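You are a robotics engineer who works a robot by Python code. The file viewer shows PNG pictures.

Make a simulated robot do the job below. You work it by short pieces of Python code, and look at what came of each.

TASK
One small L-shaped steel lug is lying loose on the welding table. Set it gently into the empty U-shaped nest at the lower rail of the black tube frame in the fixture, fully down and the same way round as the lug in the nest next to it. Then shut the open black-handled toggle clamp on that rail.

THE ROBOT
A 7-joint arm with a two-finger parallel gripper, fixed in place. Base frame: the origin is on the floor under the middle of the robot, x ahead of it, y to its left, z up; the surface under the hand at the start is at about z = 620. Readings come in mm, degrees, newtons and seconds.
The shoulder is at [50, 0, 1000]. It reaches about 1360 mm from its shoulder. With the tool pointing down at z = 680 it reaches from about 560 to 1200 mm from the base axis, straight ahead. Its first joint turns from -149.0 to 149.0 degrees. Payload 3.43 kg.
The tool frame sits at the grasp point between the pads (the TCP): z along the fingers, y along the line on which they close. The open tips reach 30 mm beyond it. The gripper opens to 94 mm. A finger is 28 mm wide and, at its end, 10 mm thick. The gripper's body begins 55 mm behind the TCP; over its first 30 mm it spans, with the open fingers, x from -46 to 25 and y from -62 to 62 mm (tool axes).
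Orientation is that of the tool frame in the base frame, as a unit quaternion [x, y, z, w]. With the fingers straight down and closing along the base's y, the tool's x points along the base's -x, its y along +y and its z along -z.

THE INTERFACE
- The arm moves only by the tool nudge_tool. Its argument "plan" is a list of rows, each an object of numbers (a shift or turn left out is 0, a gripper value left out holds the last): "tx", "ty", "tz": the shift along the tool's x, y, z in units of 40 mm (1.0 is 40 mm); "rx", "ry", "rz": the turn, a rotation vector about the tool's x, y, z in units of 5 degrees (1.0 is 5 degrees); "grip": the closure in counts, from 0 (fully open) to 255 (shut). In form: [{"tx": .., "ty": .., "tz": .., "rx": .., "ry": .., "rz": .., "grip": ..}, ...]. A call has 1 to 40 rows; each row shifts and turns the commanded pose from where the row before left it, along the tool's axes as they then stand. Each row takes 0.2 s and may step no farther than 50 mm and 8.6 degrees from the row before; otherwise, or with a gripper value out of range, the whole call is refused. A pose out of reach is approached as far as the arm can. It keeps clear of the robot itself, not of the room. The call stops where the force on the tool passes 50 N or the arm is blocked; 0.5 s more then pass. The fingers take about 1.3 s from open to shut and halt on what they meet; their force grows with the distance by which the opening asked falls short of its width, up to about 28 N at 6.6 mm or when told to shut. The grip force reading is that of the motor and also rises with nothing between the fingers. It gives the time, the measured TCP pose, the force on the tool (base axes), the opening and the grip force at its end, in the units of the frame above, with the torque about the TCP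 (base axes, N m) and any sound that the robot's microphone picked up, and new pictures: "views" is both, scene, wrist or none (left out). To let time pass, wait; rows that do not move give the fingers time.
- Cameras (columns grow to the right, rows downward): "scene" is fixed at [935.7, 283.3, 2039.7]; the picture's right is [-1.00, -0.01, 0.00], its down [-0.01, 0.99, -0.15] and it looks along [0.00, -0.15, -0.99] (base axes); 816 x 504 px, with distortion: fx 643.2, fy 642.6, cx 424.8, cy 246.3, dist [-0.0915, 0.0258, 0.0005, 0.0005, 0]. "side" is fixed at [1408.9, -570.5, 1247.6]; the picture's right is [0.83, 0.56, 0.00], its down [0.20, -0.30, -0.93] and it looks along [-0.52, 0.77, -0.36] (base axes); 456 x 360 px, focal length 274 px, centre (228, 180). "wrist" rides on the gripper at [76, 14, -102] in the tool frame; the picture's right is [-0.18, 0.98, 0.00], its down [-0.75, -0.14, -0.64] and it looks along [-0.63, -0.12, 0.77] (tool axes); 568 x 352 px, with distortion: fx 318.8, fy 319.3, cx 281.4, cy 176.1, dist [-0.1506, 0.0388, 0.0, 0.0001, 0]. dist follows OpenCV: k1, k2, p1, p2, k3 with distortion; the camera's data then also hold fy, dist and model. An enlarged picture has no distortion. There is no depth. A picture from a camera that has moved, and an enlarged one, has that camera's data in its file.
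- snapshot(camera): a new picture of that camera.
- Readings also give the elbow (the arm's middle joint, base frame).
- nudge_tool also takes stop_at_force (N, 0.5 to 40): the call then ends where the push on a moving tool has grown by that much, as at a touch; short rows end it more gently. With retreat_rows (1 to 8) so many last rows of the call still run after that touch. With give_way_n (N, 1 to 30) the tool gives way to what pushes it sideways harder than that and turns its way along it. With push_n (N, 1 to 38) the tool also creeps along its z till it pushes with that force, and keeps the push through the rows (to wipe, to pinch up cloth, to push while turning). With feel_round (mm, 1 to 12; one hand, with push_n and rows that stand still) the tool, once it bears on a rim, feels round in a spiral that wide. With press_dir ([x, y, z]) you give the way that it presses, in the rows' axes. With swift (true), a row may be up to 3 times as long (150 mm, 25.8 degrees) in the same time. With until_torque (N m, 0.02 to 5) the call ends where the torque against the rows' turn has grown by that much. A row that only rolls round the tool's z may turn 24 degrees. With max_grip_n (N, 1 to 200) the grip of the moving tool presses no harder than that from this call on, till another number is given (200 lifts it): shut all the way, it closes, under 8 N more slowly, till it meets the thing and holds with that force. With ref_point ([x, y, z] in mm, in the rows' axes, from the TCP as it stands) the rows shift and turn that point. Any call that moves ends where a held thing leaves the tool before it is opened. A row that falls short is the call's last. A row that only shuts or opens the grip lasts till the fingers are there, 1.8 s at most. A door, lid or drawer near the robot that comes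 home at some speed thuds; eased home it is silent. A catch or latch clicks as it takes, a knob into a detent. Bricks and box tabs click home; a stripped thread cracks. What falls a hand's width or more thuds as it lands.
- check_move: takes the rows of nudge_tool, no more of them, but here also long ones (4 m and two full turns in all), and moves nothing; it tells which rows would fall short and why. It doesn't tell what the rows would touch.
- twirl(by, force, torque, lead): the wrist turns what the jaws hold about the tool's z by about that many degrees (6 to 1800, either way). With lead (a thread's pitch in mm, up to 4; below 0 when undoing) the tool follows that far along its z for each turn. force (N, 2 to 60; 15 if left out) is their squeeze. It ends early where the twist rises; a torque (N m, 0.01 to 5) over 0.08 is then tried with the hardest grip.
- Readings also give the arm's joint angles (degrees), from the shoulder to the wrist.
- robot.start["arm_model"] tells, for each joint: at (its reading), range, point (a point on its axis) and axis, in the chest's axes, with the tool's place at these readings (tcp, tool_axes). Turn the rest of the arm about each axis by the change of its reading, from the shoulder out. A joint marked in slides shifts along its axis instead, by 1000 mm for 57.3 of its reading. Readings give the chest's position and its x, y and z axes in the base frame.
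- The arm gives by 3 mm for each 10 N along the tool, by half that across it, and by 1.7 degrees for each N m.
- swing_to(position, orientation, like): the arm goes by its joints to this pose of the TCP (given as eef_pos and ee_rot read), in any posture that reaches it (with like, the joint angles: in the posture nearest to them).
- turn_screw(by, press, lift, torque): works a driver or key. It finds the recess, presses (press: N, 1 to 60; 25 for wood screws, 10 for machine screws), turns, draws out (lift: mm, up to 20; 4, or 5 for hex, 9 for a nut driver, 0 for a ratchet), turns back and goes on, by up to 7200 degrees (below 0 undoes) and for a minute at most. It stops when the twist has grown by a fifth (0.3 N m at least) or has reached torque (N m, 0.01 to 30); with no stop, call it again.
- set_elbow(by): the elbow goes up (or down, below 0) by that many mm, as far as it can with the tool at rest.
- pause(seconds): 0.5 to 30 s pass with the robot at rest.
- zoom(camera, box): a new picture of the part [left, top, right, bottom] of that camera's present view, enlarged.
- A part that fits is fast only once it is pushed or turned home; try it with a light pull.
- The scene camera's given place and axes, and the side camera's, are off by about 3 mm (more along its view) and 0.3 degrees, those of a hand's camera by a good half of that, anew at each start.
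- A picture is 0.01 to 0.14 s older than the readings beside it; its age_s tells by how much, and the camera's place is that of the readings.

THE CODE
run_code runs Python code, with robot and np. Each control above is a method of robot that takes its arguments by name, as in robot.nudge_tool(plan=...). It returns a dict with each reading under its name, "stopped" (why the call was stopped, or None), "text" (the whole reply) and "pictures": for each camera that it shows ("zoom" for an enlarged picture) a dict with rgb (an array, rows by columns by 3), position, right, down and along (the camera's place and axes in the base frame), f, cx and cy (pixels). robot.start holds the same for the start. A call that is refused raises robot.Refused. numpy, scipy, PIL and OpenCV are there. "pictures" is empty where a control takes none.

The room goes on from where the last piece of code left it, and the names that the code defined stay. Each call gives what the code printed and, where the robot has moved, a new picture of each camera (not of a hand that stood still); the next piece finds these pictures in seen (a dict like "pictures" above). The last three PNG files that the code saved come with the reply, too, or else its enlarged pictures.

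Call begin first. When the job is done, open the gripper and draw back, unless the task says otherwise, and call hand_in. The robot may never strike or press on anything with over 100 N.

Request:
begin()

```text
The code runs in /workdir/runs/start0.
time: 0.0
eef_pos: [622.2, 765.0, 1211.5]
ee_rot: [0.0, 1.0, 0.001, 0.001]
contact_force: [0.0, -0.6, 0.1]
ft_torque: [0.02, -0.01, 0.0]
gripper_width: 94.0
gripper_force: 0.1
joint angles: [-53.2, 113.3, 14.9, 16.1, 0.0, -113.3, 53.2]
elbow: [566.7, 689.8, 1371.7]
chest position: [0.7, 0.5, 1000.0]
chest axes: [[1.0, 0.0, 0.0], [0.0, 1.0, 0.0], [0.0, 0.0, 1.0]]
at 0 s; pictures: scene, wrist, side
```

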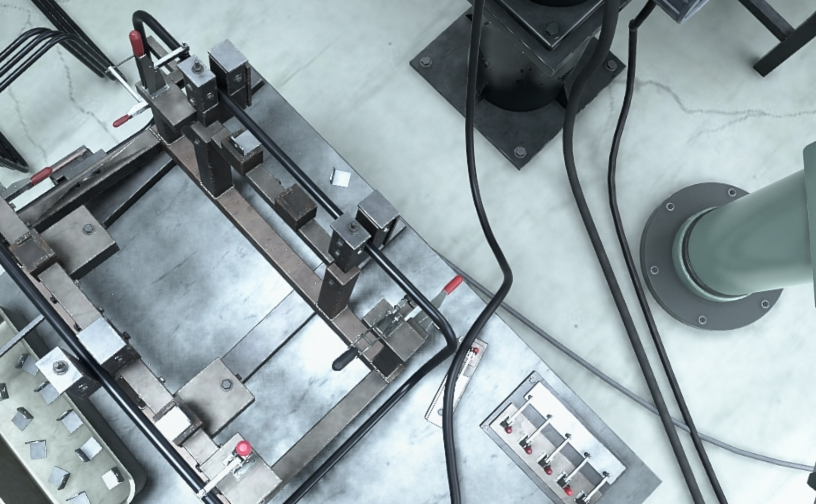

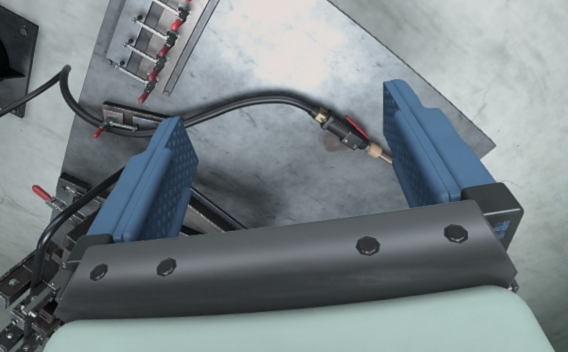

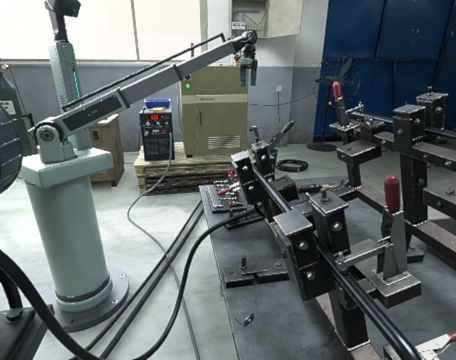

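```python
print(robot.start.keys())
print(robot.start['arm_model'])
for k,v in robot.start['pictures'].items():
    print(k,{a:b for a,b in v.items() if a!='rgb'})
from PIL import Image
def save(p,name):
    Image.fromarray(np.asarray(p['rgb']).astype(np.uint8)).save(name)
z1=robot.zoom(camera='scene',box=[200,90,400,250]);save(z1['pictures']['zoom'],'z1.png')
z2=robot.zoom(camera='scene',box=[300,240,500,400]);save(z2['pictures']['zoom'],'z2.png')
z3=robot.zoom(camera='scene',box=[90,0,290,160]);save(z3['pictures']['zoom'],'z3.png')
print(z1['text'])
print({a:b for a,b in z1['pictures']['zoom'].items() if a!='rgb'}, z1['pictures']['zoom']['rgb'].shape)
```

```text
dict_keys(['stopped', 'text', 'time', 'eef_pos', 'ee_rot', 'contact_force', 'ft_torque', 'gripper_width', 'gripper_force', 'joint angles', 'elbow', 'chest position', 'chest axes', 'pictures', 'arm_model'])
{'at': [-53.24, 113.26, 14.9, 16.14, 0.0, -113.26, 53.24], 'range': [[-147.0, 147.0], [38.0, 138.0], [0.0, 19.0], [0.0, 19.0], [-164.0, 164.0], [-115.0, 115.0], [-172.0, 172.0]], 'point': [[50.0, 0.0, -130.0], [50.0, 0.0, 0.0], [401.9, 471.1, 252.8], [567.7, 693.2, 371.9], [567.7, 693.2, 371.9], [622.7, 766.8, 411.4], [622.7, 766.8, 346.4]], 'axis': [[0.0, 0.0, -1.0], [0.8012, -0.5984, 0.0], [0.5498, 0.7361, 0.3949], [0.5498, 0.7361, 0.3949], [0.5498, 0.7361, 0.3949], [0.8012, -0.5984, 0.0], [0.0001, 0.0, -1.0]], 'slides': [False, False, True, True, False, False, False], 'tcp': [622.7, 766.8, 211.4], 'tool_axes': [[-1.0, 0.0, -0.0001], [0.0, 1.0, 0.0], [0.0001, 0.0, -1.0]]}
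scene {'position': array([ 935.7,  283.3, 2039.7]), 'right': array([-0.9999, -0.0144,  0.    ]), 'down': array([-0.0142,  0.989 , -0.1474]), 'along': array([ 0.0021, -0.1474, -0.9891]), 'f': 643.2, 'cx': 424.8, 'cy': 246.3, 'fy': 642.6, 'dist': array([-0.0915,  0.0258,  0.0005,  0.0005,  0.    ]), 'model': 'radial', 'age_s': 0.044}
wrist {'position': array([ 547.4,  779.1, 1313. ]), 'right': array([ 1.826e-01,  9.832e-01, -1.000e-04]), 'down': array([ 0.7528, -0.1397,  0.6432]), 'along': array([ 0.6324, -0.1176, -0.7657]), 'f': 318.8, 'cx': 281.4, 'cy': 176.1, 'fy': 319.3, 'dist': array([-1.506e-01,  3.880e-02,  0.000e+00,  1.000e-04,  0.000e+00]), 'model': 'radial', 'age_s': 0.037}
side {'position': array([1408.9, -570.5, 1247.6]), 'right': array([0.8269, 0.5623, 0.    ]), 'down': array([ 0.2039, -0.2999, -0.9319]), 'along': array([-0.524 ,  0.7707, -0.3626]), 'f': 274.2, 'cx': 228.0, 'cy': 180.0, 'age_s': 0.031}
3.09 times; it has an f, cx and cy of its own
{'position': array([ 935.7,  283.3, 2039.7]), 'right': array([-0.9999, -0.0144,  0.    ]), 'down': array([-0.0142,  0.989 , -0.1474]), 'along': array([ 0.0021, -0.1474, -0.9891]), 'f': 1988.3, 'cx': 799.6, 'cy': 492.0, 'age_s': 0.044} (504, 816, 3)
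at 0 s; pictures: z1.png, z2.png, z3.png
```

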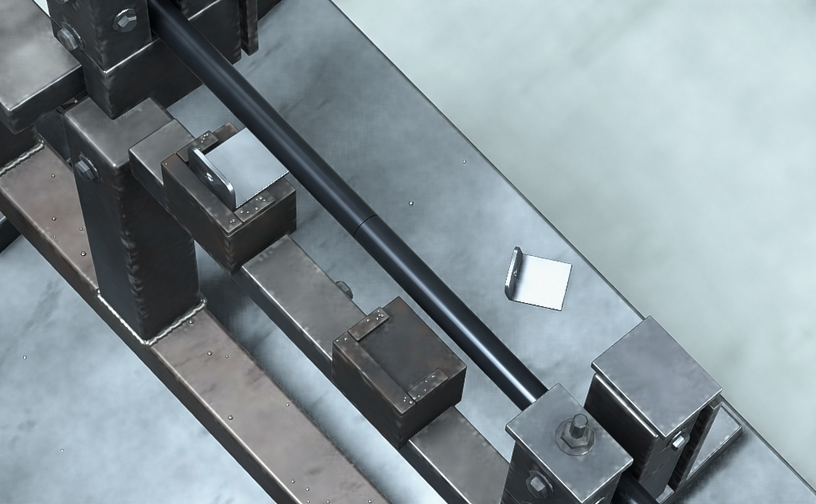

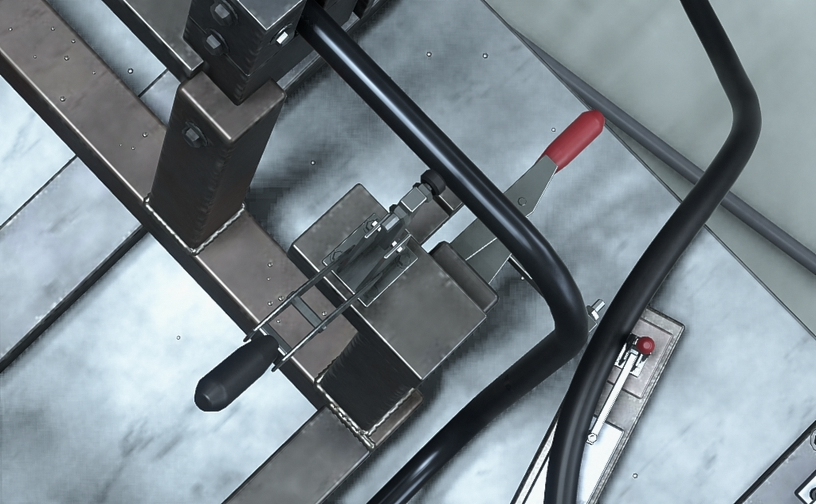

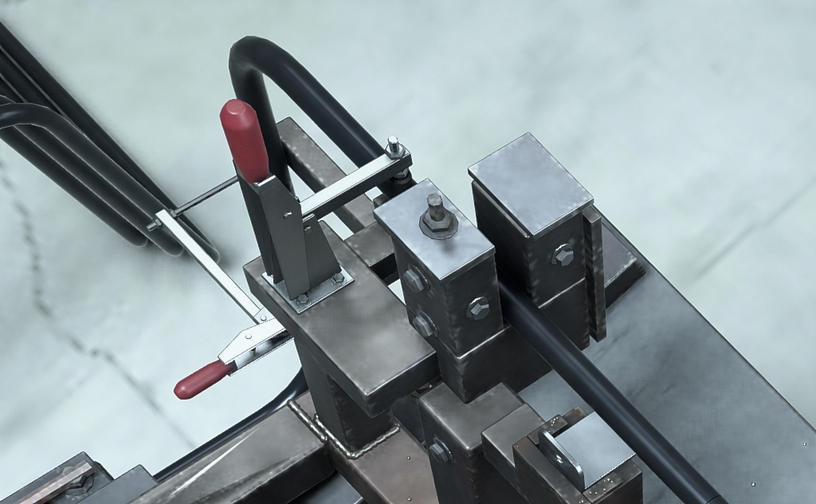

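```python
z1=robot.zoom(camera='scene',box=[210,120,350,230]);save(z1['pictures']['zoom'],'z1.png')
z2=robot.zoom(camera='side',box=[200,100,340,220]);save(z2['pictures']['zoom'],'z2.png')
z3=robot.zoom(camera='side',box=[200,190,400,350]);save(z3['pictures']['zoom'],'z3.png')
```

```text
at 0 s; pictures: z1.png, z2.png, z3.png
```

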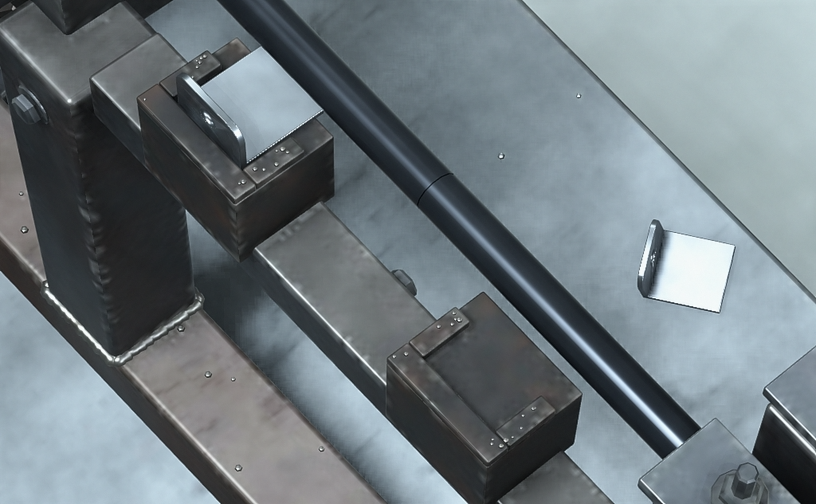

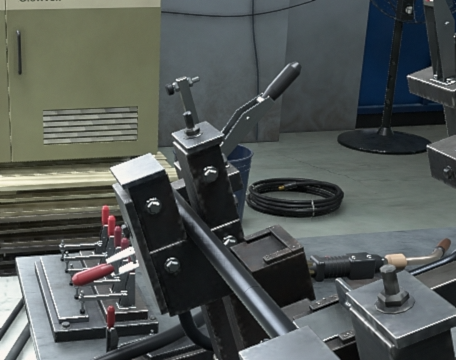

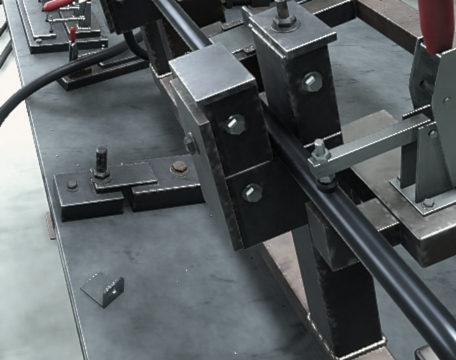

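```python
import cv2
from scipy.spatial.transform import Rotation as Rot
np.set_printoptions(precision=2,suppress=True,linewidth=150)
def camR(p):
    R=np.array([p['right'],p['down'],p['along']],float)
    u,s,vt=np.linalg.svd(R);return u@vt
def Kd(p):
    K=np.array([[p['f'],0,p['cx']],[0,p.get('fy',p['f']),p['cy']],[0,0,1.]])
    return K,np.array(p.get('dist',np.zeros(5)),float)
def ray(p,uv):
    K,d=Kd(p)
    x=cv2.undistortPointsIter(np.array([[uv]],float),K,d,None,None,(3,50,1e-9))[0,0]
    v=camR(p).T@np.array([x[0],x[1],1.]);return np.array(p['position'],float),v/np.linalg.norm(v)
def proj(p,X):
    K,d=Kd(p);X=np.atleast_2d(X).astype(float)
    Xc=(X-np.array(p['position']))@camR(p).T
    return cv2.projectPoints(Xc,np.zeros(3),np.zeros(3),K,d)[0][:,0]
def onplane(p,uv,P0,n=(0,0,1)):
    o,v=ray(p,uv);n=np.array(n,float)
    if np.isscalar(P0):P0=np.array([0,0,P0])
    return o+v*((P0-o)@n)/(v@n)
def tri(*obs):
    A=np.zeros((3,3));b=np.zeros(3);rs=[]
    for p,uv in obs:
        o,v=ray(p,uv);M=np.eye(3)-np.outer(v,v);A+=M;b+=M@o;rs.append((o,M))
    X=np.linalg.solve(A,b)
    return X,np.array([np.linalg.norm(M@(X-o)) for o,M in rs])
S1=z1['pictures']['zoom'];D2=z2['pictures']['zoom'];D3=z3['pictures']['zoom']
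S0=robot.start['pictures']['scene'];D0=robot.start['pictures']['side']
for uv in [(734,245),(720,311),(648,297),(665,232)]: print(onplane(S1,uv,623))
print('lug corner',tri((S1,(734,245)),(D3,(80,288))), tri((S1,(720,311)),(D3,(99,273))))
print('handle',tri((S0,(338,364)),(D2,(295,68))))
print('nest',tri((S1,(483,293)),(D2,(249,272))), tri((S1,(581,394)),(D2,(236,240))),tri((S1,(389,356)),(D2,(304,250))),tri((S1,(488,465)),(D2,(277,226))))
```

```text
[1108.66  -94.4   623.  ]
[1114.62  -60.24  623.  ]
[1151.02  -66.92  623.  ]
[1143.65 -100.64  623.  ]
lug corner (array([1107.62,  -94.98,  623.16]), array([1.2, 1.2])) (array([1113.93,  -61.19,  621.23]), array([1.05, 1.05]))
handle (array([1063.57,  318.15, 1092.7 ]), array([2.12, 2.12]))
nest (array([1158.32,   18.65,  974.67]), array([1.76, 1.76])) (array([1121.97,   60.12,  981.89]), array([2., 2.])) (array([1190.6 ,   48.22,  991.8 ]), array([0.54, 0.54])) (array([1150.85,   88.44,  992.57]), array([0.65, 0.65]))
at 0 s; pictures: none, as the robot has not moved
```

```python
state={'last':robot.start}
def pose(r=None):
    r=r or state['last']
    return np.array(r['eef_pos'],float),Rot.from_quat(r['ee_rot']).as_matrix()
def mkrows(p0,R0,p1,R1,step=30,astep=6,grip=None,nmin=1):
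    rv=Rot.from_matrix(R0.T@R1).as_rotvec()
    n=int(max(nmin,np.ceil(np.linalg.norm(p1-p0)/step),np.ceil(np.degrees(np.linalg.norm(rv))/astep)))
    rows=[];R=R0.copy()
    for i in range(n):
        t=R.T@(p1-p0)/n/40;r=np.degrees(rv)/n/5
        row=dict(tx=t[0],ty=t[1],tz=t[2],rx=r[0],ry=r[1],rz=r[2])
        row={k:float(v) for k,v in row.items()}
        if grip is not None: row['grip']=grip
        rows.append(row);R=R@Rot.from_rotvec(rv/n).as_matrix()
    return rows
def rep(r):
    state['last']=r
    p,R=pose(r)
    print('t',r['time'],'p',p,'z',np.round(R[:,2],3).tolist(),'x',np.round(R[:,0],3).tolist(),'F',r['contact_force'],'T',r['ft_torque'],'w',r['gripper_width'],'gf',r['gripper_force'],'stop',r['stopped'])
    for l in r['text'].split('\n'):
        if any(s in l.lower() for s in ['sound','click','thud','hear','short']): print('  !!',l)
    return r
def goto(p1,R1=None,step=30,astep=6,grip=None,hold=0,**kw):
    p0,R0=pose()
    if R1 is None:R1=R0
    rows=mkrows(p0,R0,np.array(p1,float),R1,step,astep,grip)+[{'tx':0}]*hold
    assert len(rows)<=40,len(rows)
    return rep(robot.nudge_tool(plan=rows,**kw))
def chk(p1,R1=None):
    p0,R0=pose()
    if R1 is None:R1=R0
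    print(robot.check_move(plan=mkrows(p0,R0,np.array(p1,float),R1,45,8))['text'])
def frame(z,x):
    z=np.array(z,float);z/=np.linalg.norm(z);x=np.array(x,float);x-=z*(x@z);x/=np.linalg.norm(x)
    return np.column_stack([x,np.cross(z,x),z])
def zm(cam,box,name):
    p=robot.zoom(camera=cam,box=box)['pictures']['zoom'];save(p,name);return p
Rv=frame([0,0,-1],[-0.73,-0.68,0])
chk([950,450,1210])
r=goto([950,450,1210],frame([0,0,-1],[-0.9,-0.4,0]),step=35)
chk([1150,40,1200],Rv)
```

```text
every row is in reach
t 3.0 p [ 852.   547.  1210.1] z [-0.003, 0.004, -1.0] x [-0.959, -0.283, 0.001] F [-0.2, -0.3, -0.4] T [-0.01, 0.0, -0.01] w 94.0 gf 0.1 stop None
  !! out of reach, approached as far as the arm can: row 10 (row 10: the arm would meet the robot's body; short by 32.0 mm and 2.0 degrees)
would fall short: row 1, 2, 3, 4, 5, 6, 7, 8, 9, 10, 11, 12, 13, 14 (row 1: the arm would meet the robot's body; short by 42.0 mm and 2.0 degrees; no clear posture reaches the last pose from here; it does with the tool turned by [-1.0, -30.0, 0.0] degrees about the base axes)
at 3 s; pictures: scene, wrist, side
```

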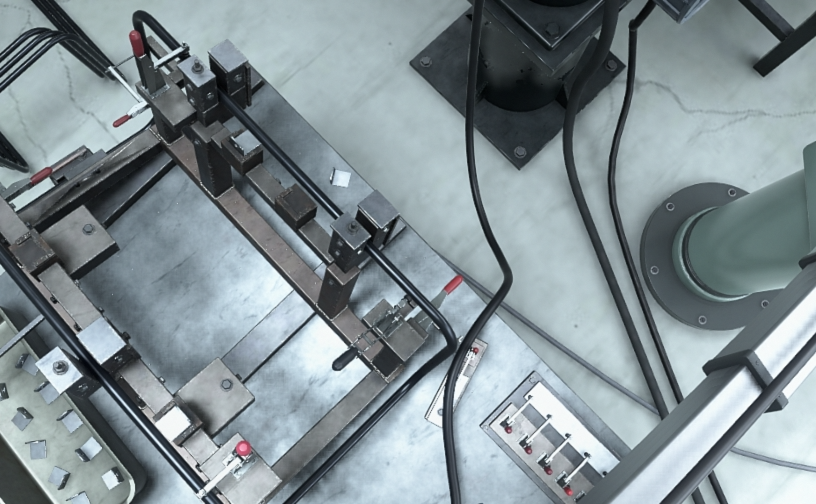

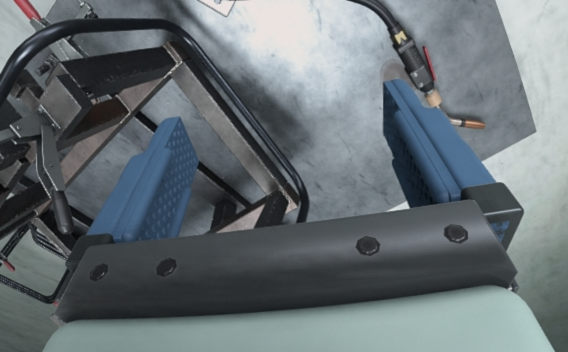

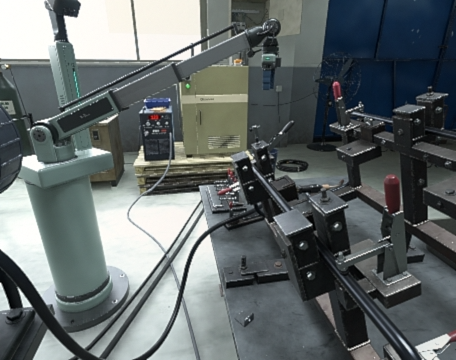

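```python
print(r['text'])
def chkpath(pts):
    p0,R0=pose();rows=[]
    for p1,R1 in pts:
        if R1 is None:R1=R0
        rows+=mkrows(p0,R0,np.array(p1,float),R1,400,60);p0,R0=np.array(p1,float),R1
    return robot.check_move(plan=rows)['text']
for z in [1200,1180,1160,1140,1120]:
    print(z,chkpath([([852,547,z],None),([1000,350,z],None),([1150,40,z],Rv)]))
```

```text
time: 3.0
eef_pos: [852.0, 547.0, 1210.1]
ee_rot: [-0.143, 0.99, 0.002, -0.001]
contact_force: [-0.2, -0.3, -0.4]
ft_torque: [-0.01, 0.0, -0.01]
gripper_width: 94.0
gripper_force: 0.1
joint angles: [-34.3, 113.0, 15.3, 16.5, 0.2, -113.0, 17.9]
elbow: [775.3, 496.1, 1375.4]
out of reach, approached as far as the arm can: row 10 (row 10: the arm would meet the robot's body; short by 32.0 mm and 2.0 degrees)
joints allow a turn about the tool's z of: [150.0, 0.0]
chest position: [0.7, 0.5, 1000.0]
chest axes: [[1.0, 0.0, 0.0], [0.0, 1.0, 0.0], [0.0, 0.0, 1.0]]
1200 every row is in reach
1180 every row is in reach
1160 every row is in reach
1140 every row is in reach
1120 every row is in reach
at 3 s; pictures: scene, wrist, side
```

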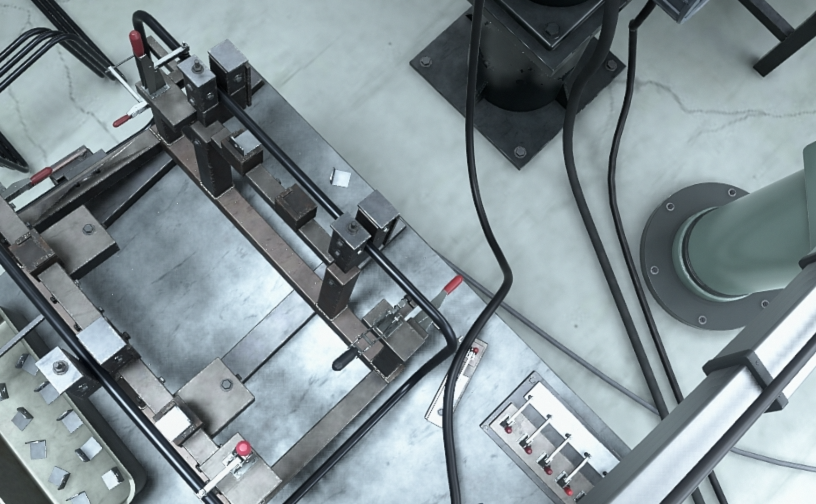

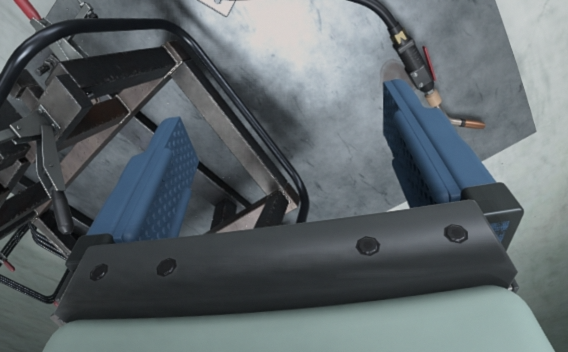

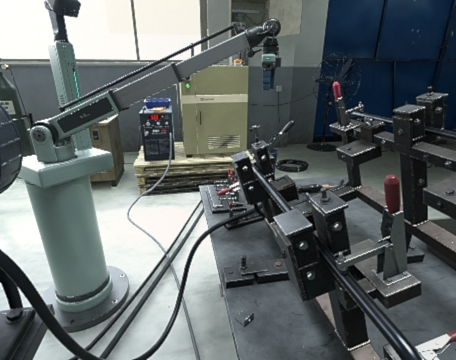

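```python
def path_rows(pts,step=30,astep=6):
    p0,R0=pose();rows=[]
    for p1,R1 in pts:
        if R1 is None:R1=R0
        rows+=mkrows(p0,R0,np.array(p1,float),R1,step,astep);p0,R0=np.array(p1,float),R1
    return rows
def gopath(pts,step=30,astep=6,**kw):
    rows=path_rows(pts,step,astep)
    t=robot.check_move(plan=rows)['text']
    if 'every row is in reach' not in t:
        print('NOT MOVED:',t);return None
    return rep(robot.nudge_tool(plan=rows,**kw))
Rc=frame([0,0,-1],pose()[1][:,0])
r=gopath([([860,540,1185],Rc),([1000,350,1185],Rc)])
if r: 
    Wa=robot.snapshot(camera='wrist')['pictures']['wrist'];save(Wa,'wa.png')
    r=gopath([([1150,40,1185],Rv)])
    print(r['joint angles'])
```

```text
t 5.4 p [1002.2  350.  1184.8] z [-0.001, -0.008, -1.0] x [-0.956, -0.293, 0.003] F [0.5, 0.2, -0.9] T [0.01, -0.01, -0.01] w 94.0 gf 0.1 stop None
t 8.2 p [1148.    41.9 1187.4] z [-0.002, -0.001, -1.0] x [-0.737, -0.676, 0.002] F [-0.4, 0.5, 0.0] T [0.05, -0.02, 0.04] w 94.0 gf 0.0 stop None
[-2.2, 109.4, 18.8, 19.4, 0.0, -109.5, -40.4]
at 8 s; pictures: scene, wrist, side, wa.png
```

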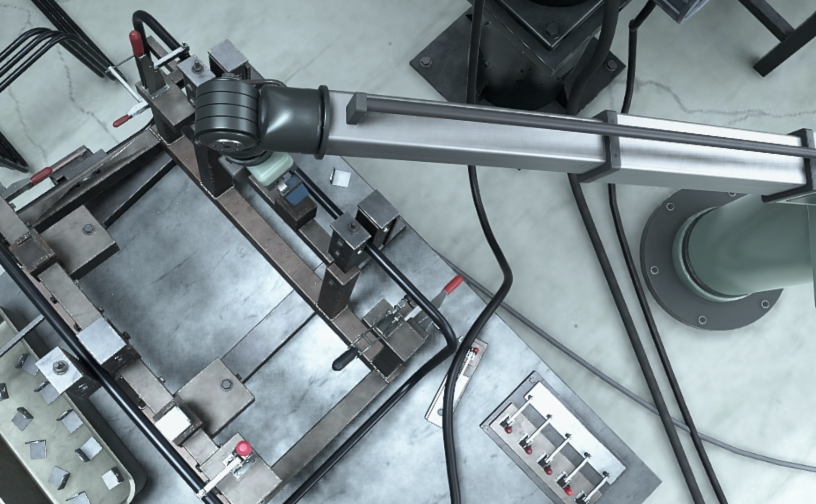

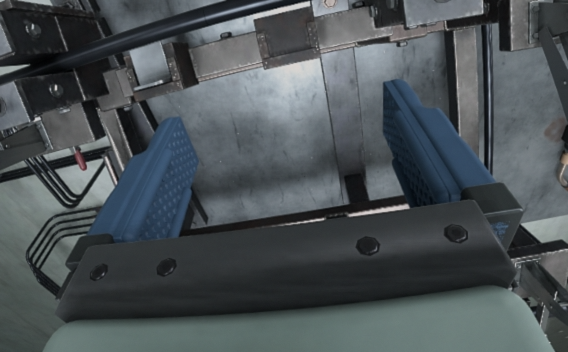

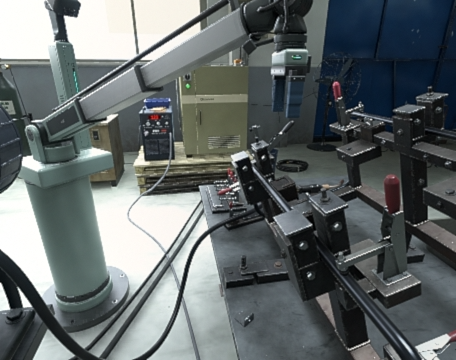

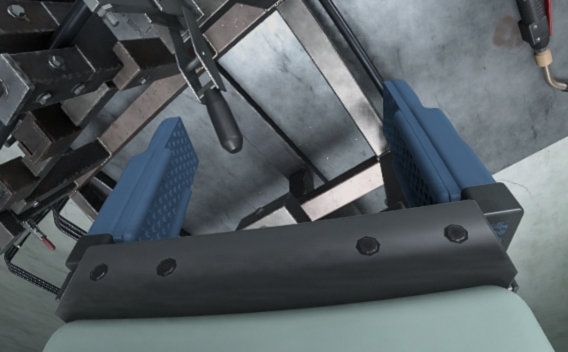

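```python
W1=seen['wrist']
W1a=zm('wrist',[230,0,350,80],'z1.png')
W1b=zm('wrist',[100,20,220,110],'z2.png')
print('boltR',tri((S1,(746,470)),(D2,(188,113))))
print('blockR corner',tri((S0,(375,190)),(D2,(120,183))))
print('boltL',tri((S0,(197,64)),(D2,(389,268))))
print('red',tri((S0,(135,35)),(D0,(392,178))))
print('spindle',tri((S0,(410,297)),(D2,(197,79))))
```

```text
boltR (array([1046.71,  105.27, 1078.76]), array([0.21, 0.21]))
blockR corner (array([1017.79,   38.88, 1021.99]), array([2.67, 2.67]))
boltL (array([1309.52, -153.07, 1075.65]), array([0.37, 0.37]))
red (array([1396.9 , -181.29, 1122.19]), array([1.26, 1.26]))
spindle (array([ 973.32,  225.24, 1085.84]), array([16.62, 16.62]))
at 8 s; pictures: z1.png, z2.png
```

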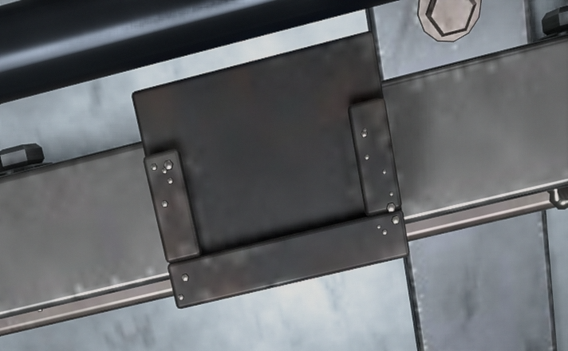

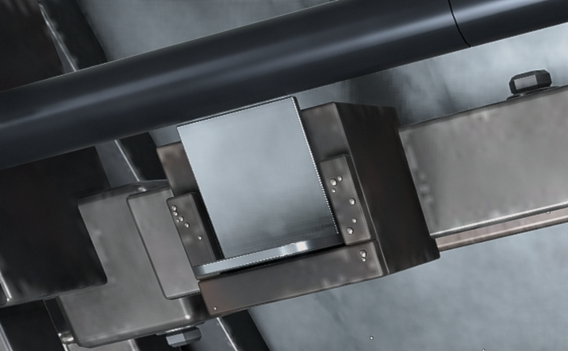

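```python
r=gopath([([1140,35,1085],Rv)],step=20)
W2=robot.snapshot(camera='wrist')['pictures']['wrist']
def zat(X,half,name,cam='wrist',base=None):
    base=base or robot.snapshot(camera=cam)['pictures'][cam]
    u,v=proj(base,X)[0];H,W=base['rgb'].shape[:2]
    hw=half;hh=half*H/W
    u=np.clip(u,hw,W-hw);v=np.clip(v,hh,H-hh)
    return zm(cam,[int(u-hw),int(v-hh),int(u+hw),int(v+hh)],name)
W2a=zat([1155,54,985],80,'z1.png',base=W2)
W2b=zat([1238,-35,990],80,'z2.png',base=W2)
```

```text
t 10.5 p [1141.1   32.9 1085.8] z [0.007, -0.002, -1.0] x [-0.732, -0.681, -0.004] F [0.3, -0.1, 0.2] T [-0.05, 0.02, 0.01] w 94.0 gf 0.1 stop None
at 11 s; pictures: scene, wrist, side, z1.png, z2.png
```

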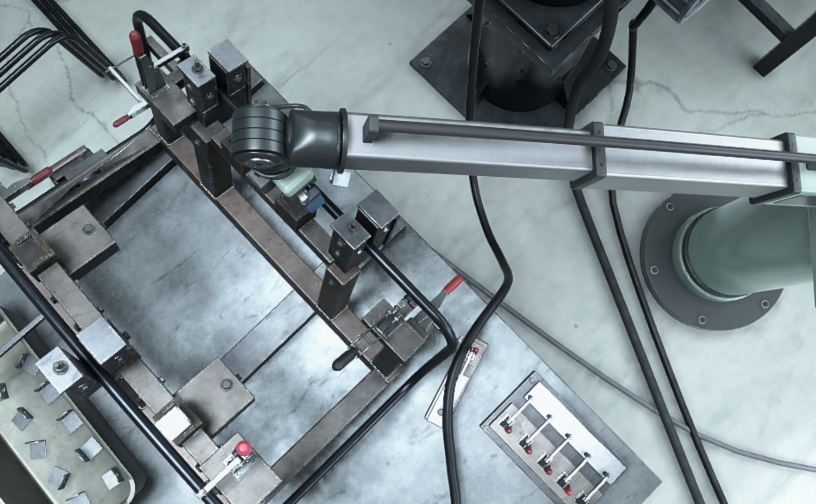

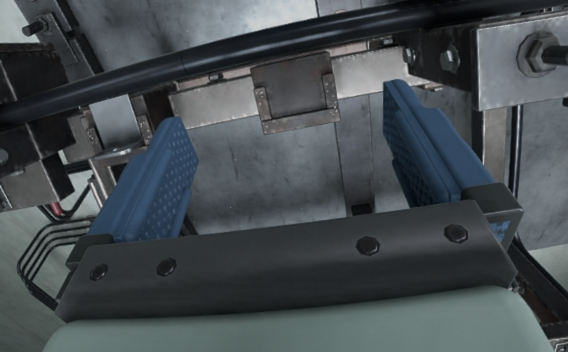

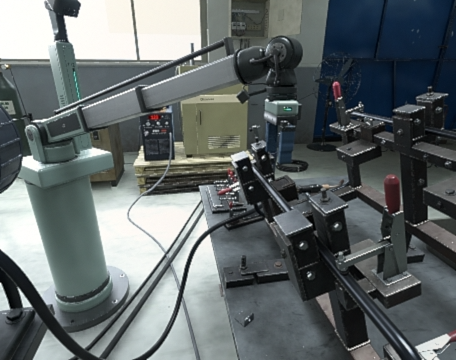

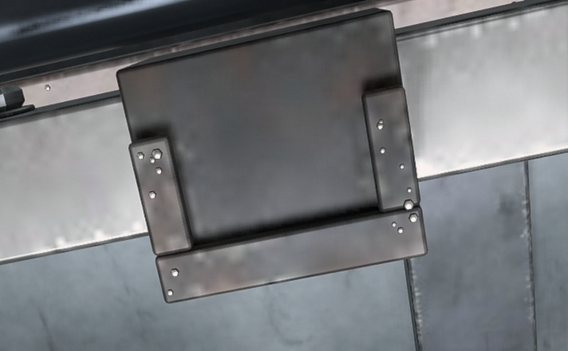

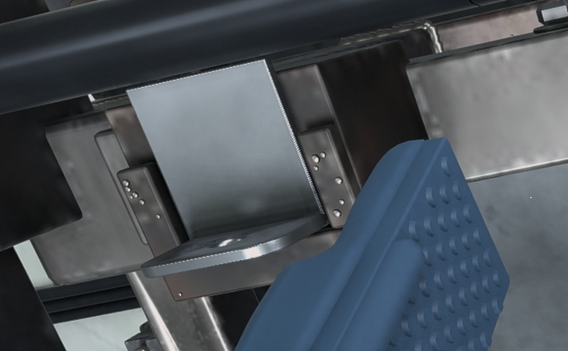

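```python
u0=np.array([-0.68,0.733,0]);v0=np.array([0.733,0.68,0])
r=gopath([(np.array([1140,35,1095])-80*u0,Rv)],step=20)
robot.pause(seconds=0.5)
W3=robot.snapshot(camera='wrist')['pictures']['wrist']
W3a=zat([1155,54,985],80,'z1.png',base=W3)
W3b=zat([1238,-35,990],80,'z2.png',base=W3)
```

```text
NOT MOVED: would fall short: row 4 (row 4: joint 3, 4 at its end (1 is at the shoulder); short by 11.0 mm and 0.0 degrees; no clear posture reaches the last pose from here)
at 11 s; pictures: scene, wrist, side, z1.png, z2.png
```

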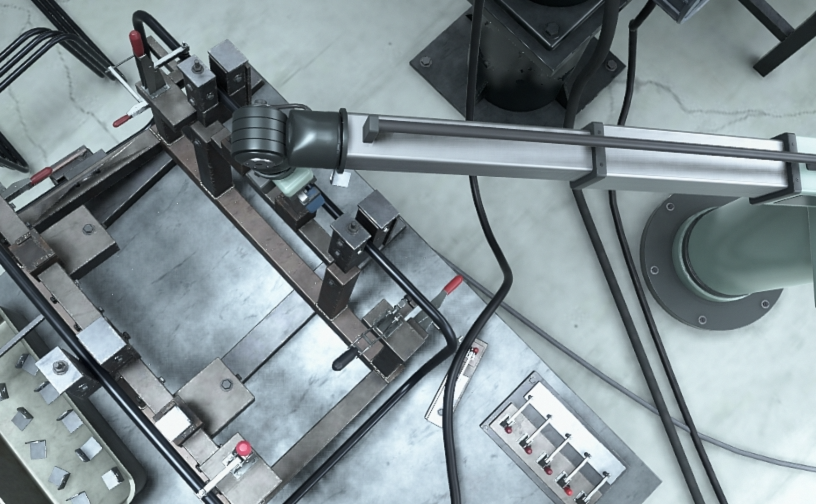

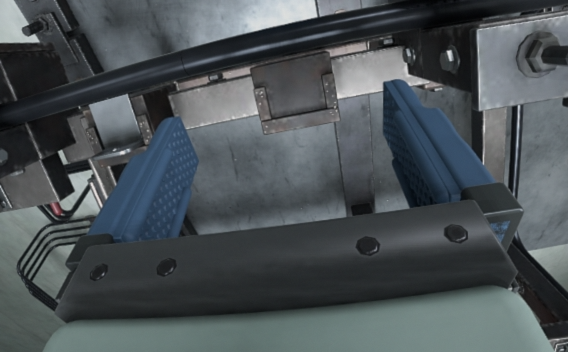

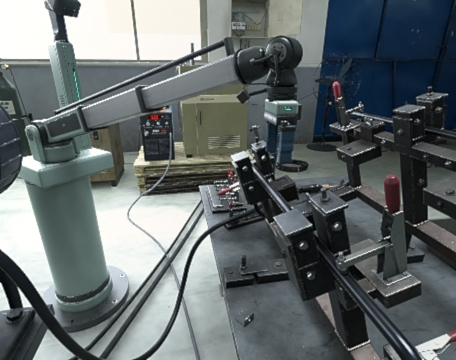

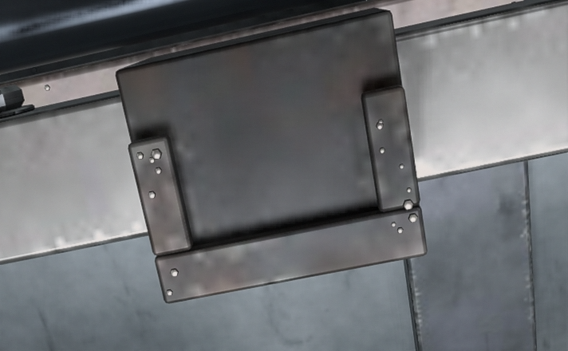

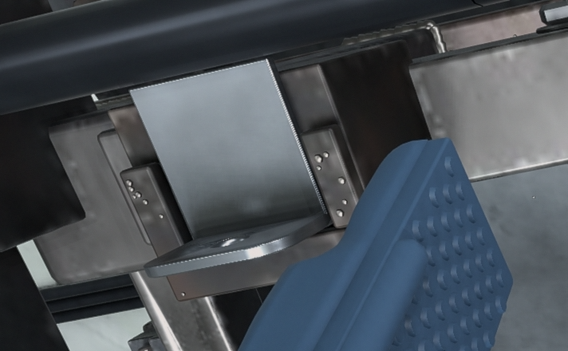

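```python
a=np.radians(15)
n0=np.cos(a)*np.array([0,0,1.])-np.sin(a)*v0; w0=np.cross(u0,n0); print(w0)
Rn=frame(-n0,-v0)
N0=np.array([1155,54,985.])
r=gopath([(N0+95*n0+20*w0-60*u0,Rn)],step=20,astep=3)
robot.pause(seconds=0.5)
W3=robot.snapshot(camera='wrist')['pictures']['wrist']
W3a=zat([1155,54,985],80,'z1.png',base=W3)
W3b=zat([1238,-35,990],80,'z2.png',base=W3)
```

```text
[0.71 0.66 0.26]
t 12.4 p [1191.9    8.9 1079.6] z [0.186, 0.182, -0.966] x [-0.706, -0.659, -0.26] F [-0.7, 0.6, 0.3] T [0.03, -0.01, -0.02] w 94.0 gf 0.1 stop None
at 13 s; pictures: scene, wrist, side, z1.png, z2.png
```

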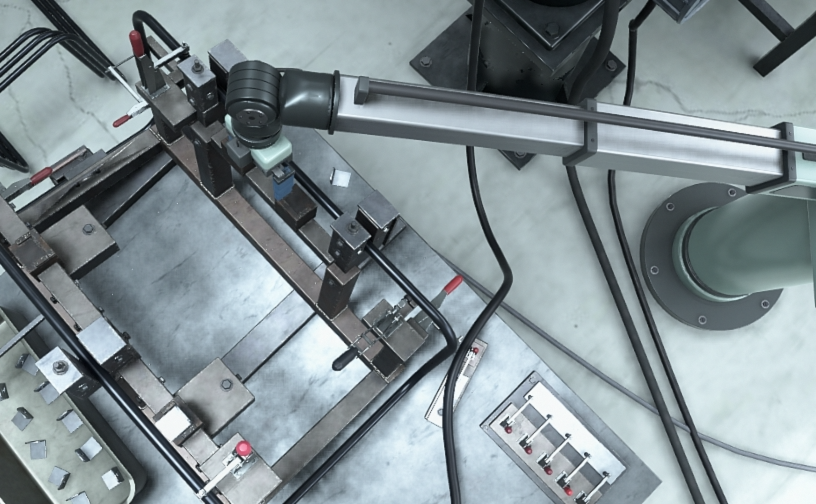

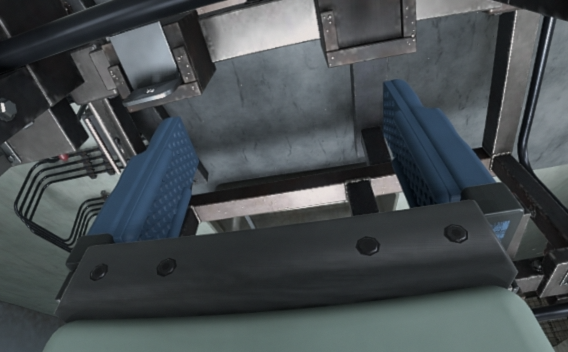

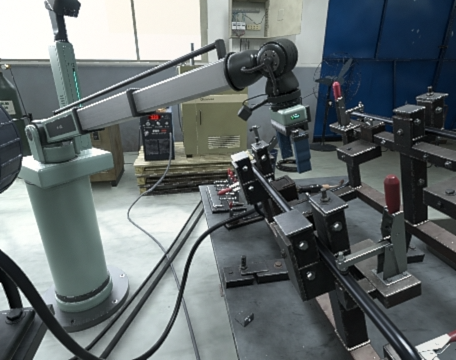

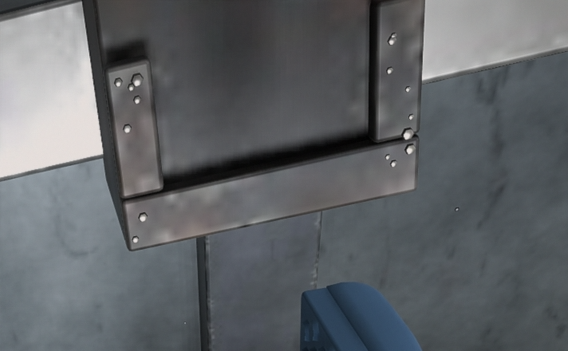

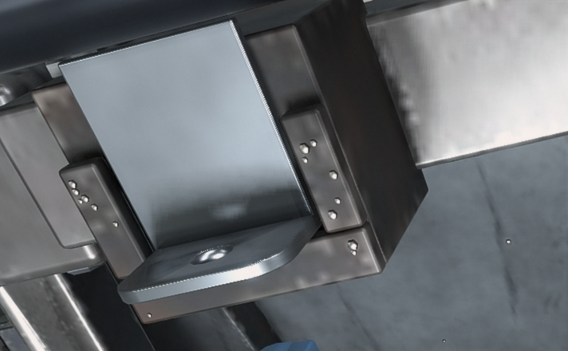

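```python
RnA=frame(-n0,u0)
r=gopath([(N0+105*n0+0*w0-70*u0,RnA)],step=20,astep=6)
robot.pause(seconds=0.5)
W4=robot.snapshot(camera='wrist')['pictures']['wrist']
W4b=zat([1238,-35,990],70,'z2.png',base=W4)
```

```text
t 16.6 p [1182.5  -16.8 1087. ] z [0.192, 0.173, -0.966] x [-0.679, 0.734, -0.004] F [-0.1, -0.1, 0.1] T [0.02, 0.01, 0.01] w 94.0 gf 0.1 stop None
at 17 s; pictures: scene, wrist, side, z2.png
```

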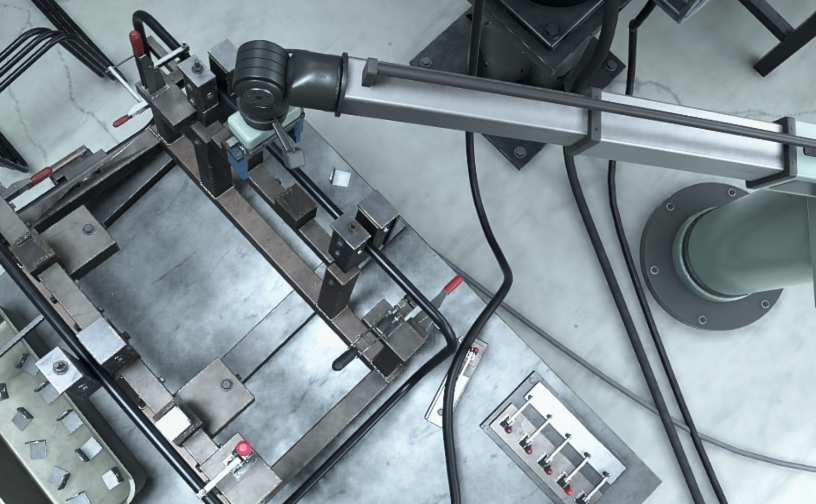

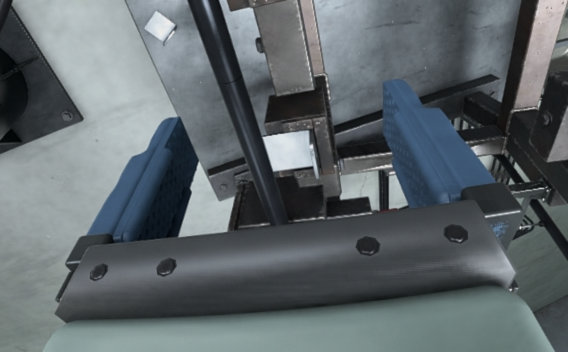

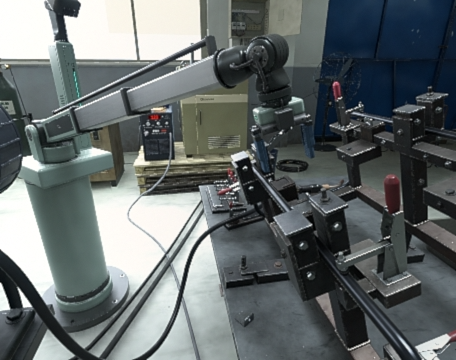

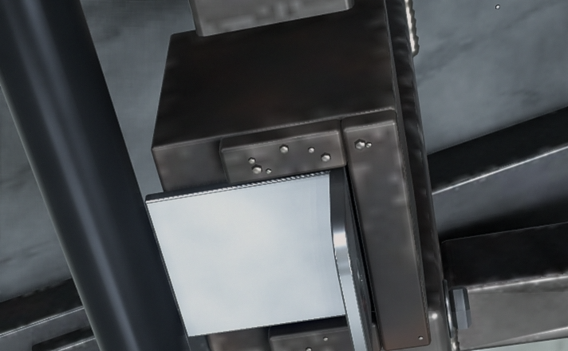

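```python
r=gopath([(N0+90*n0+0*w0+10*u0,RnA)],step=20,astep=6)
robot.pause(seconds=0.5)
W5=robot.snapshot(camera='wrist')['pictures']['wrist']
W5a=zat([1155,54,985],80,'z1.png',base=W5)
RnB=frame(-n0,-u0)
r=gopath([(N0+105*n0-10*u0,Rn),(N0+90*n0+0*w0-20*u0,RnB)],step=20,astep=7)
robot.pause(seconds=0.5)
W6=robot.snapshot(camera='wrist')['pictures']['wrist']
W6a=zat([1155,54,985],80,'z2.png',base=W6)
```

```text
t 18.5 p [1131.6   46.2 1072.5] z [0.193, 0.175, -0.965] x [-0.679, 0.734, -0.003] F [0.3, 1.2, 0.0] T [0.0, 0.02, -0.02] w 94.0 gf 0.1 stop None
t 24.5 p [1150.6   22.8 1070.8] z [0.183, 0.173, -0.968] x [0.683, -0.73, -0.001] F [0.2, -0.7, -0.4] T [-0.03, 0.02, 0.0] w 94.0 gf 0.1 stop None
at 25 s; pictures: scene, wrist, side, z1.png, z2.png
```

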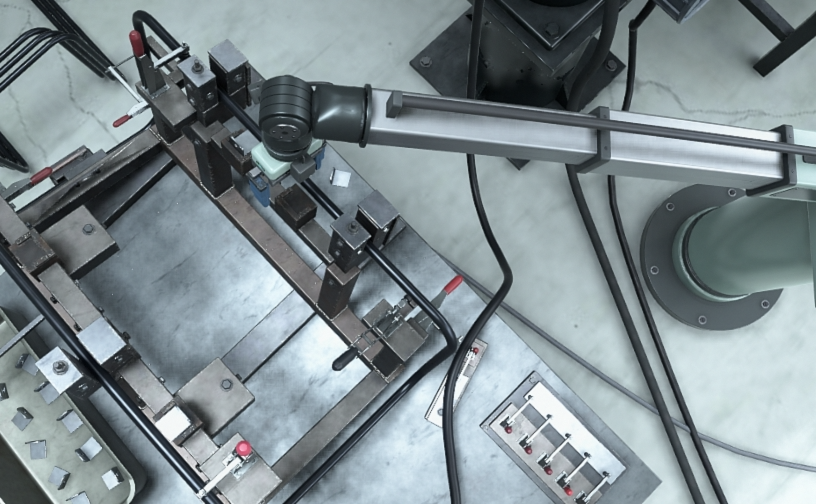

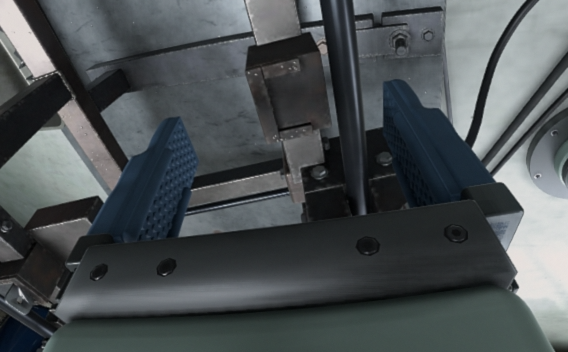

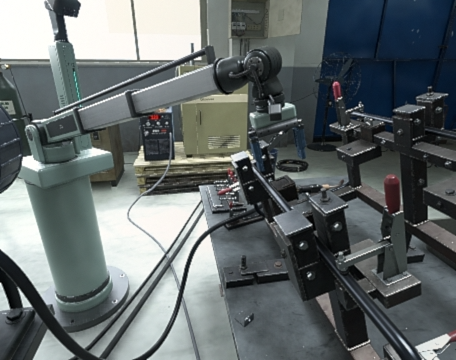

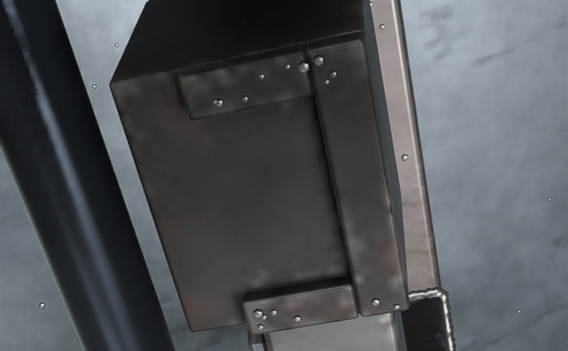

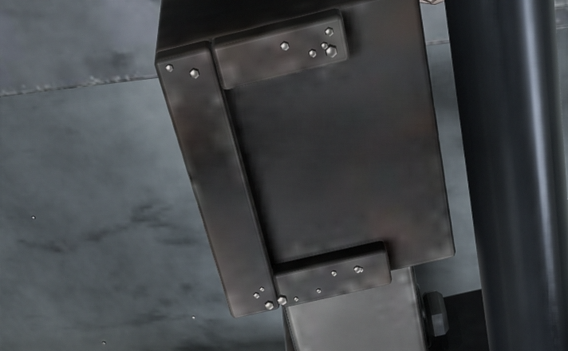

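```python
from scipy.optimize import least_squares
views=dict(W1a=W1a,W2a=W2a,W3a=W3a,W5a=W5a,W6a=W6a,W1b=W1b,W2b=W2b,W3b=W3b,W4b=W4b)
obs={'A':dict(W1a=(181,298),W2a=(170,292),W3a=(135,240),W5a=(397,307),W6a=(169,68)),
'B':dict(W1a=(185,278),W2a=(175,272),W3a=(143,217),W5a=(376,302),W6a=(194,73)),
'C':dict(W1a=(164,204),W2a=(152,195),W3a=(127,128),W5a=(297,319),W6a=(285,46)),
'D':dict(W1a=(168,164),W2a=(157,154),W3a=(137,80),W5a=(258,314),W6a=(331,51)),
'E':dict(W1a=(364,133),W2a=(380,125),W3a=(392,39),W5a=(218,103),W6a=(359,269)),
'F':dict(W1a=(367,157),W2a=(382,151),W3a=(389,71),W5a=(245,99),W6a=(333,273)),
'G':dict(W1a=(391,208),W2a=(408,205),W3a=(407,134),W5a=(303,67),W6a=(282,300)),
'H':dict(W1a=(396,219),W2a=(413,218),W3a=(409,150),W5a=(319,60),W6a=(269,305)),
'I':dict(W1b=(363,255),W3b=(352,246),W4b=(360,145)),
'J':dict(W1b=(351,231),W2b=(337,213),W3b=(332,214),W4b=(326,157)),
'K':dict(W1b=(351,202),W2b=(338,181),W3b=(333,174),W4b=(284,149)),
'L':dict(W1b=(334,183),W2b=(316,159),W3b=(305,148),W4b=(257,169)),
'M':dict(W1b=(215,308),W2b=(179,294),W3b=(149,315),W4b=(420,339)),
'lugm':dict(W1b=(178,127),W2b=(127,90),W3b=(60,65),W4b=(189,336)),
'lugp':dict(W1b=(293,97),W2b=(264,59),W3b=(231,20),W4b=(146,201)),
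'blkm':dict(W1a=(133,93),W2a=(117,71),W5a=(190,331)),
'blkp':dict(W1a=(370,32),W2a=(391,11),W5a=(110,83),W6a=(455,257)),
}
for k,o in obs.items():
    print(k,*tri(*[(views[v],uv) for v,uv in o.items()]))
def corr(p,c,d=None):
    q=dict(p);R=camR(p);pos=np.array(p['position'],float)+R.T@c[:3]
    R2=Rot.from_rotvec(np.radians(c[3:6])).as_matrix()@R
    if d is not None:
        pos=pos+d[:3];R2=R2@Rot.from_rotvec(np.radians(d[3:])).as_matrix()
    q['position']=pos;q['right'],q['down'],q['along']=R2;return q
def BA(views,obs,sp=0.3,sr=0.08):
    names=list(obs);gs=sorted(set(v[:-1] for v in views))
    X0=np.array([tri(*[(views[v],uv) for v,uv in obs[k].items()])[0] for k in names])
    def unpack(x):
        c=x[:6];d={g:x[6+6*i:12+6*i] for i,g in enumerate(gs)};X=x[6+6*len(gs):].reshape(-1,3)
        return c,d,X
    def res(x):
        c,d,X=unpack(x);out=[c[:3]/2,c[3:]/0.2]
        for g in gs: out+=[d[g][:3]/sp,d[g][3:]/sr]
        for v in views:
            idx=[i for i,k in enumerate(names) if v in obs[k]]
            if not idx: continue
            q=corr(views[v],c,d[v[:-1]])
            out.append((proj(q,X[idx])-np.array([obs[names[i]][v] for i in idx])).ravel()/1.0)
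        return np.concatenate(out)
    s=least_squares(res,np.r_[np.zeros(6+6*len(gs)),X0.ravel()],loss='soft_l1')
    c,d,X=unpack(s.x);print('cost',s.cost,'n',len(s.fun),'c',c)
    for g in gs:print(g,d[g])
    return c,d,dict(zip(names,X)),{v:corr(views[v],c,d[v[:-1]]) for v in views}
cc,dd,PX,CV=BA(views,obs)
for k in PX:print(k,PX[k])
P=np.array([PX[k] for k in 'ABCDEFGHIJKLM']);m=P.mean(0);print(np.linalg.svd(P-m)[2],(P-m)@np.linalg.svd(P-m)[2][2])
```

```text
A [1185.21   44.54  993.82] [1.53 0.7  0.78 1.06 1.63]
B [1181.12   43.24  992.57] [1.46 0.74 0.79 1.07 1.59]
C [1170.64   31.42  987.73] [1.5  0.79 0.89 0.91 1.63]
D [1163.49   28.23  985.49] [1.31 0.85 0.79 0.95 1.55]
E [1134.49   61.64  986.24] [1.55 0.75 0.85 0.78 1.77]
F [1138.1    64.81  987.67] [1.46 0.67 0.81 0.72 1.56]
G [1143.26   74.87  991.28] [1.58 0.64 0.81 0.67 1.67]
H [1144.76   77.21  992.01] [1.3  0.62 0.71 0.77 1.64]
I [1246.43  -21.45  991.04] [1.18 0.8  1.1 ]
J [1243.31  -26.91  987.8 ] [1.03 0.64 0.74 1.49]
K [1236.13  -29.67  985.54] [0.8  0.7  0.85 1.4 ]
L [1234.4   -35.89  983.86] [0.95 0.7  0.81 1.49]
M [1284.43  -52.41  992.4 ] [0.91 0.72 0.67 1.45]
lugm [1247.16  -79.27  974.55] [0.97 0.81 0.83 1.67]
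lugp [1222.5   -54.55  974.02] [1.   0.73 0.8  1.51]
blkm [1156.93   15.59  977.05] [0.75 0.77 0.27]
blkp [1118.72   53.49  975.57] [1.3  0.62 0.55 1.94]
cost 13.93709945134848 n 190 c [-0.26 -0.74  1.47 -0.28  0.21  0.02]
W1 [-0.16  0.03  0.06 -0.   -0.04 -0.04]
W2 [-0.01 -0.08  0.11  0.02  0.02 -0.04]
W3 [ 0.07  0.3   0.05 -0.08  0.01 -0.01]
W4 [-0.15 -0.06  0.    0.01 -0.04  0.05]
W5 [ 0.09 -0.06 -0.16 -0.   -0.01  0.02]
W6 [ 0.13 -0.05 -0.08  0.02  0.03  0.03]
A [1185.85   44.2   990.82]
B [1181.76   42.91  989.51]
C [1171.21   31.08  984.59]
D [1164.05   27.9   982.3 ]
E [1134.95   61.52  983.02]
F [1138.59   64.69  984.49]
G [1143.8    74.78  988.1 ]
H [1145.35   77.15  988.82]
I [1245.51  -22.1   989.5 ]
J [1242.36  -27.72  986.62]
K [1235.09  -30.41  984.49]
L [1233.45  -36.64  982.74]
M [1283.37  -53.17  991.01]
lugm [1246.5   -80.08  972.93]
lugp [1221.81  -55.32  972.62]
blkm [1157.64   14.43  971.52]
blkp [1119.02   53.38  971.48]
[[ 0.73 -0.69  0.01]
 [ 0.65  0.69  0.31]
 [ 0.22  0.22 -0.95]] [-0.02  0.03 -0.27 -0.39 -0.03  0.08  0.05  0.23 -0.32  0.46  0.28  0.19 -0.29]
at 25 s; pictures: none, as the robot has not moved
```

```python
def nframe(az,tilt):
    v=np.array([np.cos(np.radians(az)),np.sin(np.radians(az)),0]);a=np.radians(tilt)
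    n=np.cos(a)*np.array([0,0,1.])-np.sin(a)*v;u=np.array([-v[1],v[0],0]);return u,np.cross(u,n),n
u1,w1,n1=nframe(45,18)
O=np.array([1155,54,986.]);O=O+n1*np.mean((P-O)@n1)
for k in PX: print(k,np.array([u1,w1,n1])@(PX[k]-O))
def rectify(p,O,a,b,ra,rb,s=8,grid=5,gain=1.0):
    A,B=np.meshgrid(np.arange(ra[0],ra[1],1/s),np.arange(rb[0],rb[1],1/s))
    X=O+A.reshape(-1,1)*a+B.reshape(-1,1)*b
    uv=proj(p,X).reshape(A.shape+(2,)).astype(np.float32)
    im=cv2.remap(np.asarray(p['rgb']).astype(np.uint8),uv[...,0],uv[...,1],cv2.INTER_CUBIC)
    im=(255*(im/255.)**(1/gain)).astype(np.uint8)
    if grid:
        for x in range(int(np.ceil(ra[0]/grid)*grid),int(ra[1]),grid):
            c=int(round((x-ra[0])*s));cv2.line(im,(c,0),(c,8),(255,255,0),1)
            if x%(2*grid)==0:cv2.putText(im,str(x),(c-8,20),0,0.35,(255,255,0),1)
        for y in range(int(np.ceil(rb[0]/grid)*grid),int(rb[1]),grid):
            c=int(round((y-rb[0])*s));cv2.line(im,(0,c),(8,c),(255,255,0),1)
            if y%(2*grid)==0:cv2.putText(im,str(y),(10,c+3),0,0.35,(255,255,0),1)
    return im
def sv(im,name):Image.fromarray(im).save(name)
ims=[rectify(CV[v],O-0.4*n1,u1,w1,(-35,35),(-40,30),gain=1.6) for v in ['W1a','W2a','W5a','W6a']]
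sv(np.vstack([np.hstack(ims[:2]),np.hstack(ims[2:])]),'r1.png')
ims=[rectify(CV[v],O-0.4*n1-120*u1,u1,w1,(-35,35),(-40,30),gain=1.6) for v in ['W1b','W2b','W3b','W4b']]
sv(np.vstack([np.hstack(ims[:2]),np.hstack(ims[2:])]),'r2.png')
```

```text
A [-28.75  15.65   0.11]
B [-26.76  11.62   0.04]
C [-27.67  -4.95   0.25]
D [-24.86 -12.61   0.33]
E [19.49 -9.34  0.03]
F [19.16 -4.31 -0.06]
G [22.61  7.1   0.03]
H [23.19  9.95 -0.14]
I [-117.82   10.77    0.31]
J [-119.56    3.98   -0.51]
K [-116.31   -3.37   -0.36]
L [-119.56   -9.21   -0.3 ]
M [-166.55   15.8     0.26]
lugm [-159.51  -32.67   -3.  ]
lugp [-124.54  -32.72   -3.3 ]
blkm [-29.84 -29.31  -5.57]
blkp [ 25.01 -29.1   -5.68]
at 25 s; pictures: r1.png, r2.png
```

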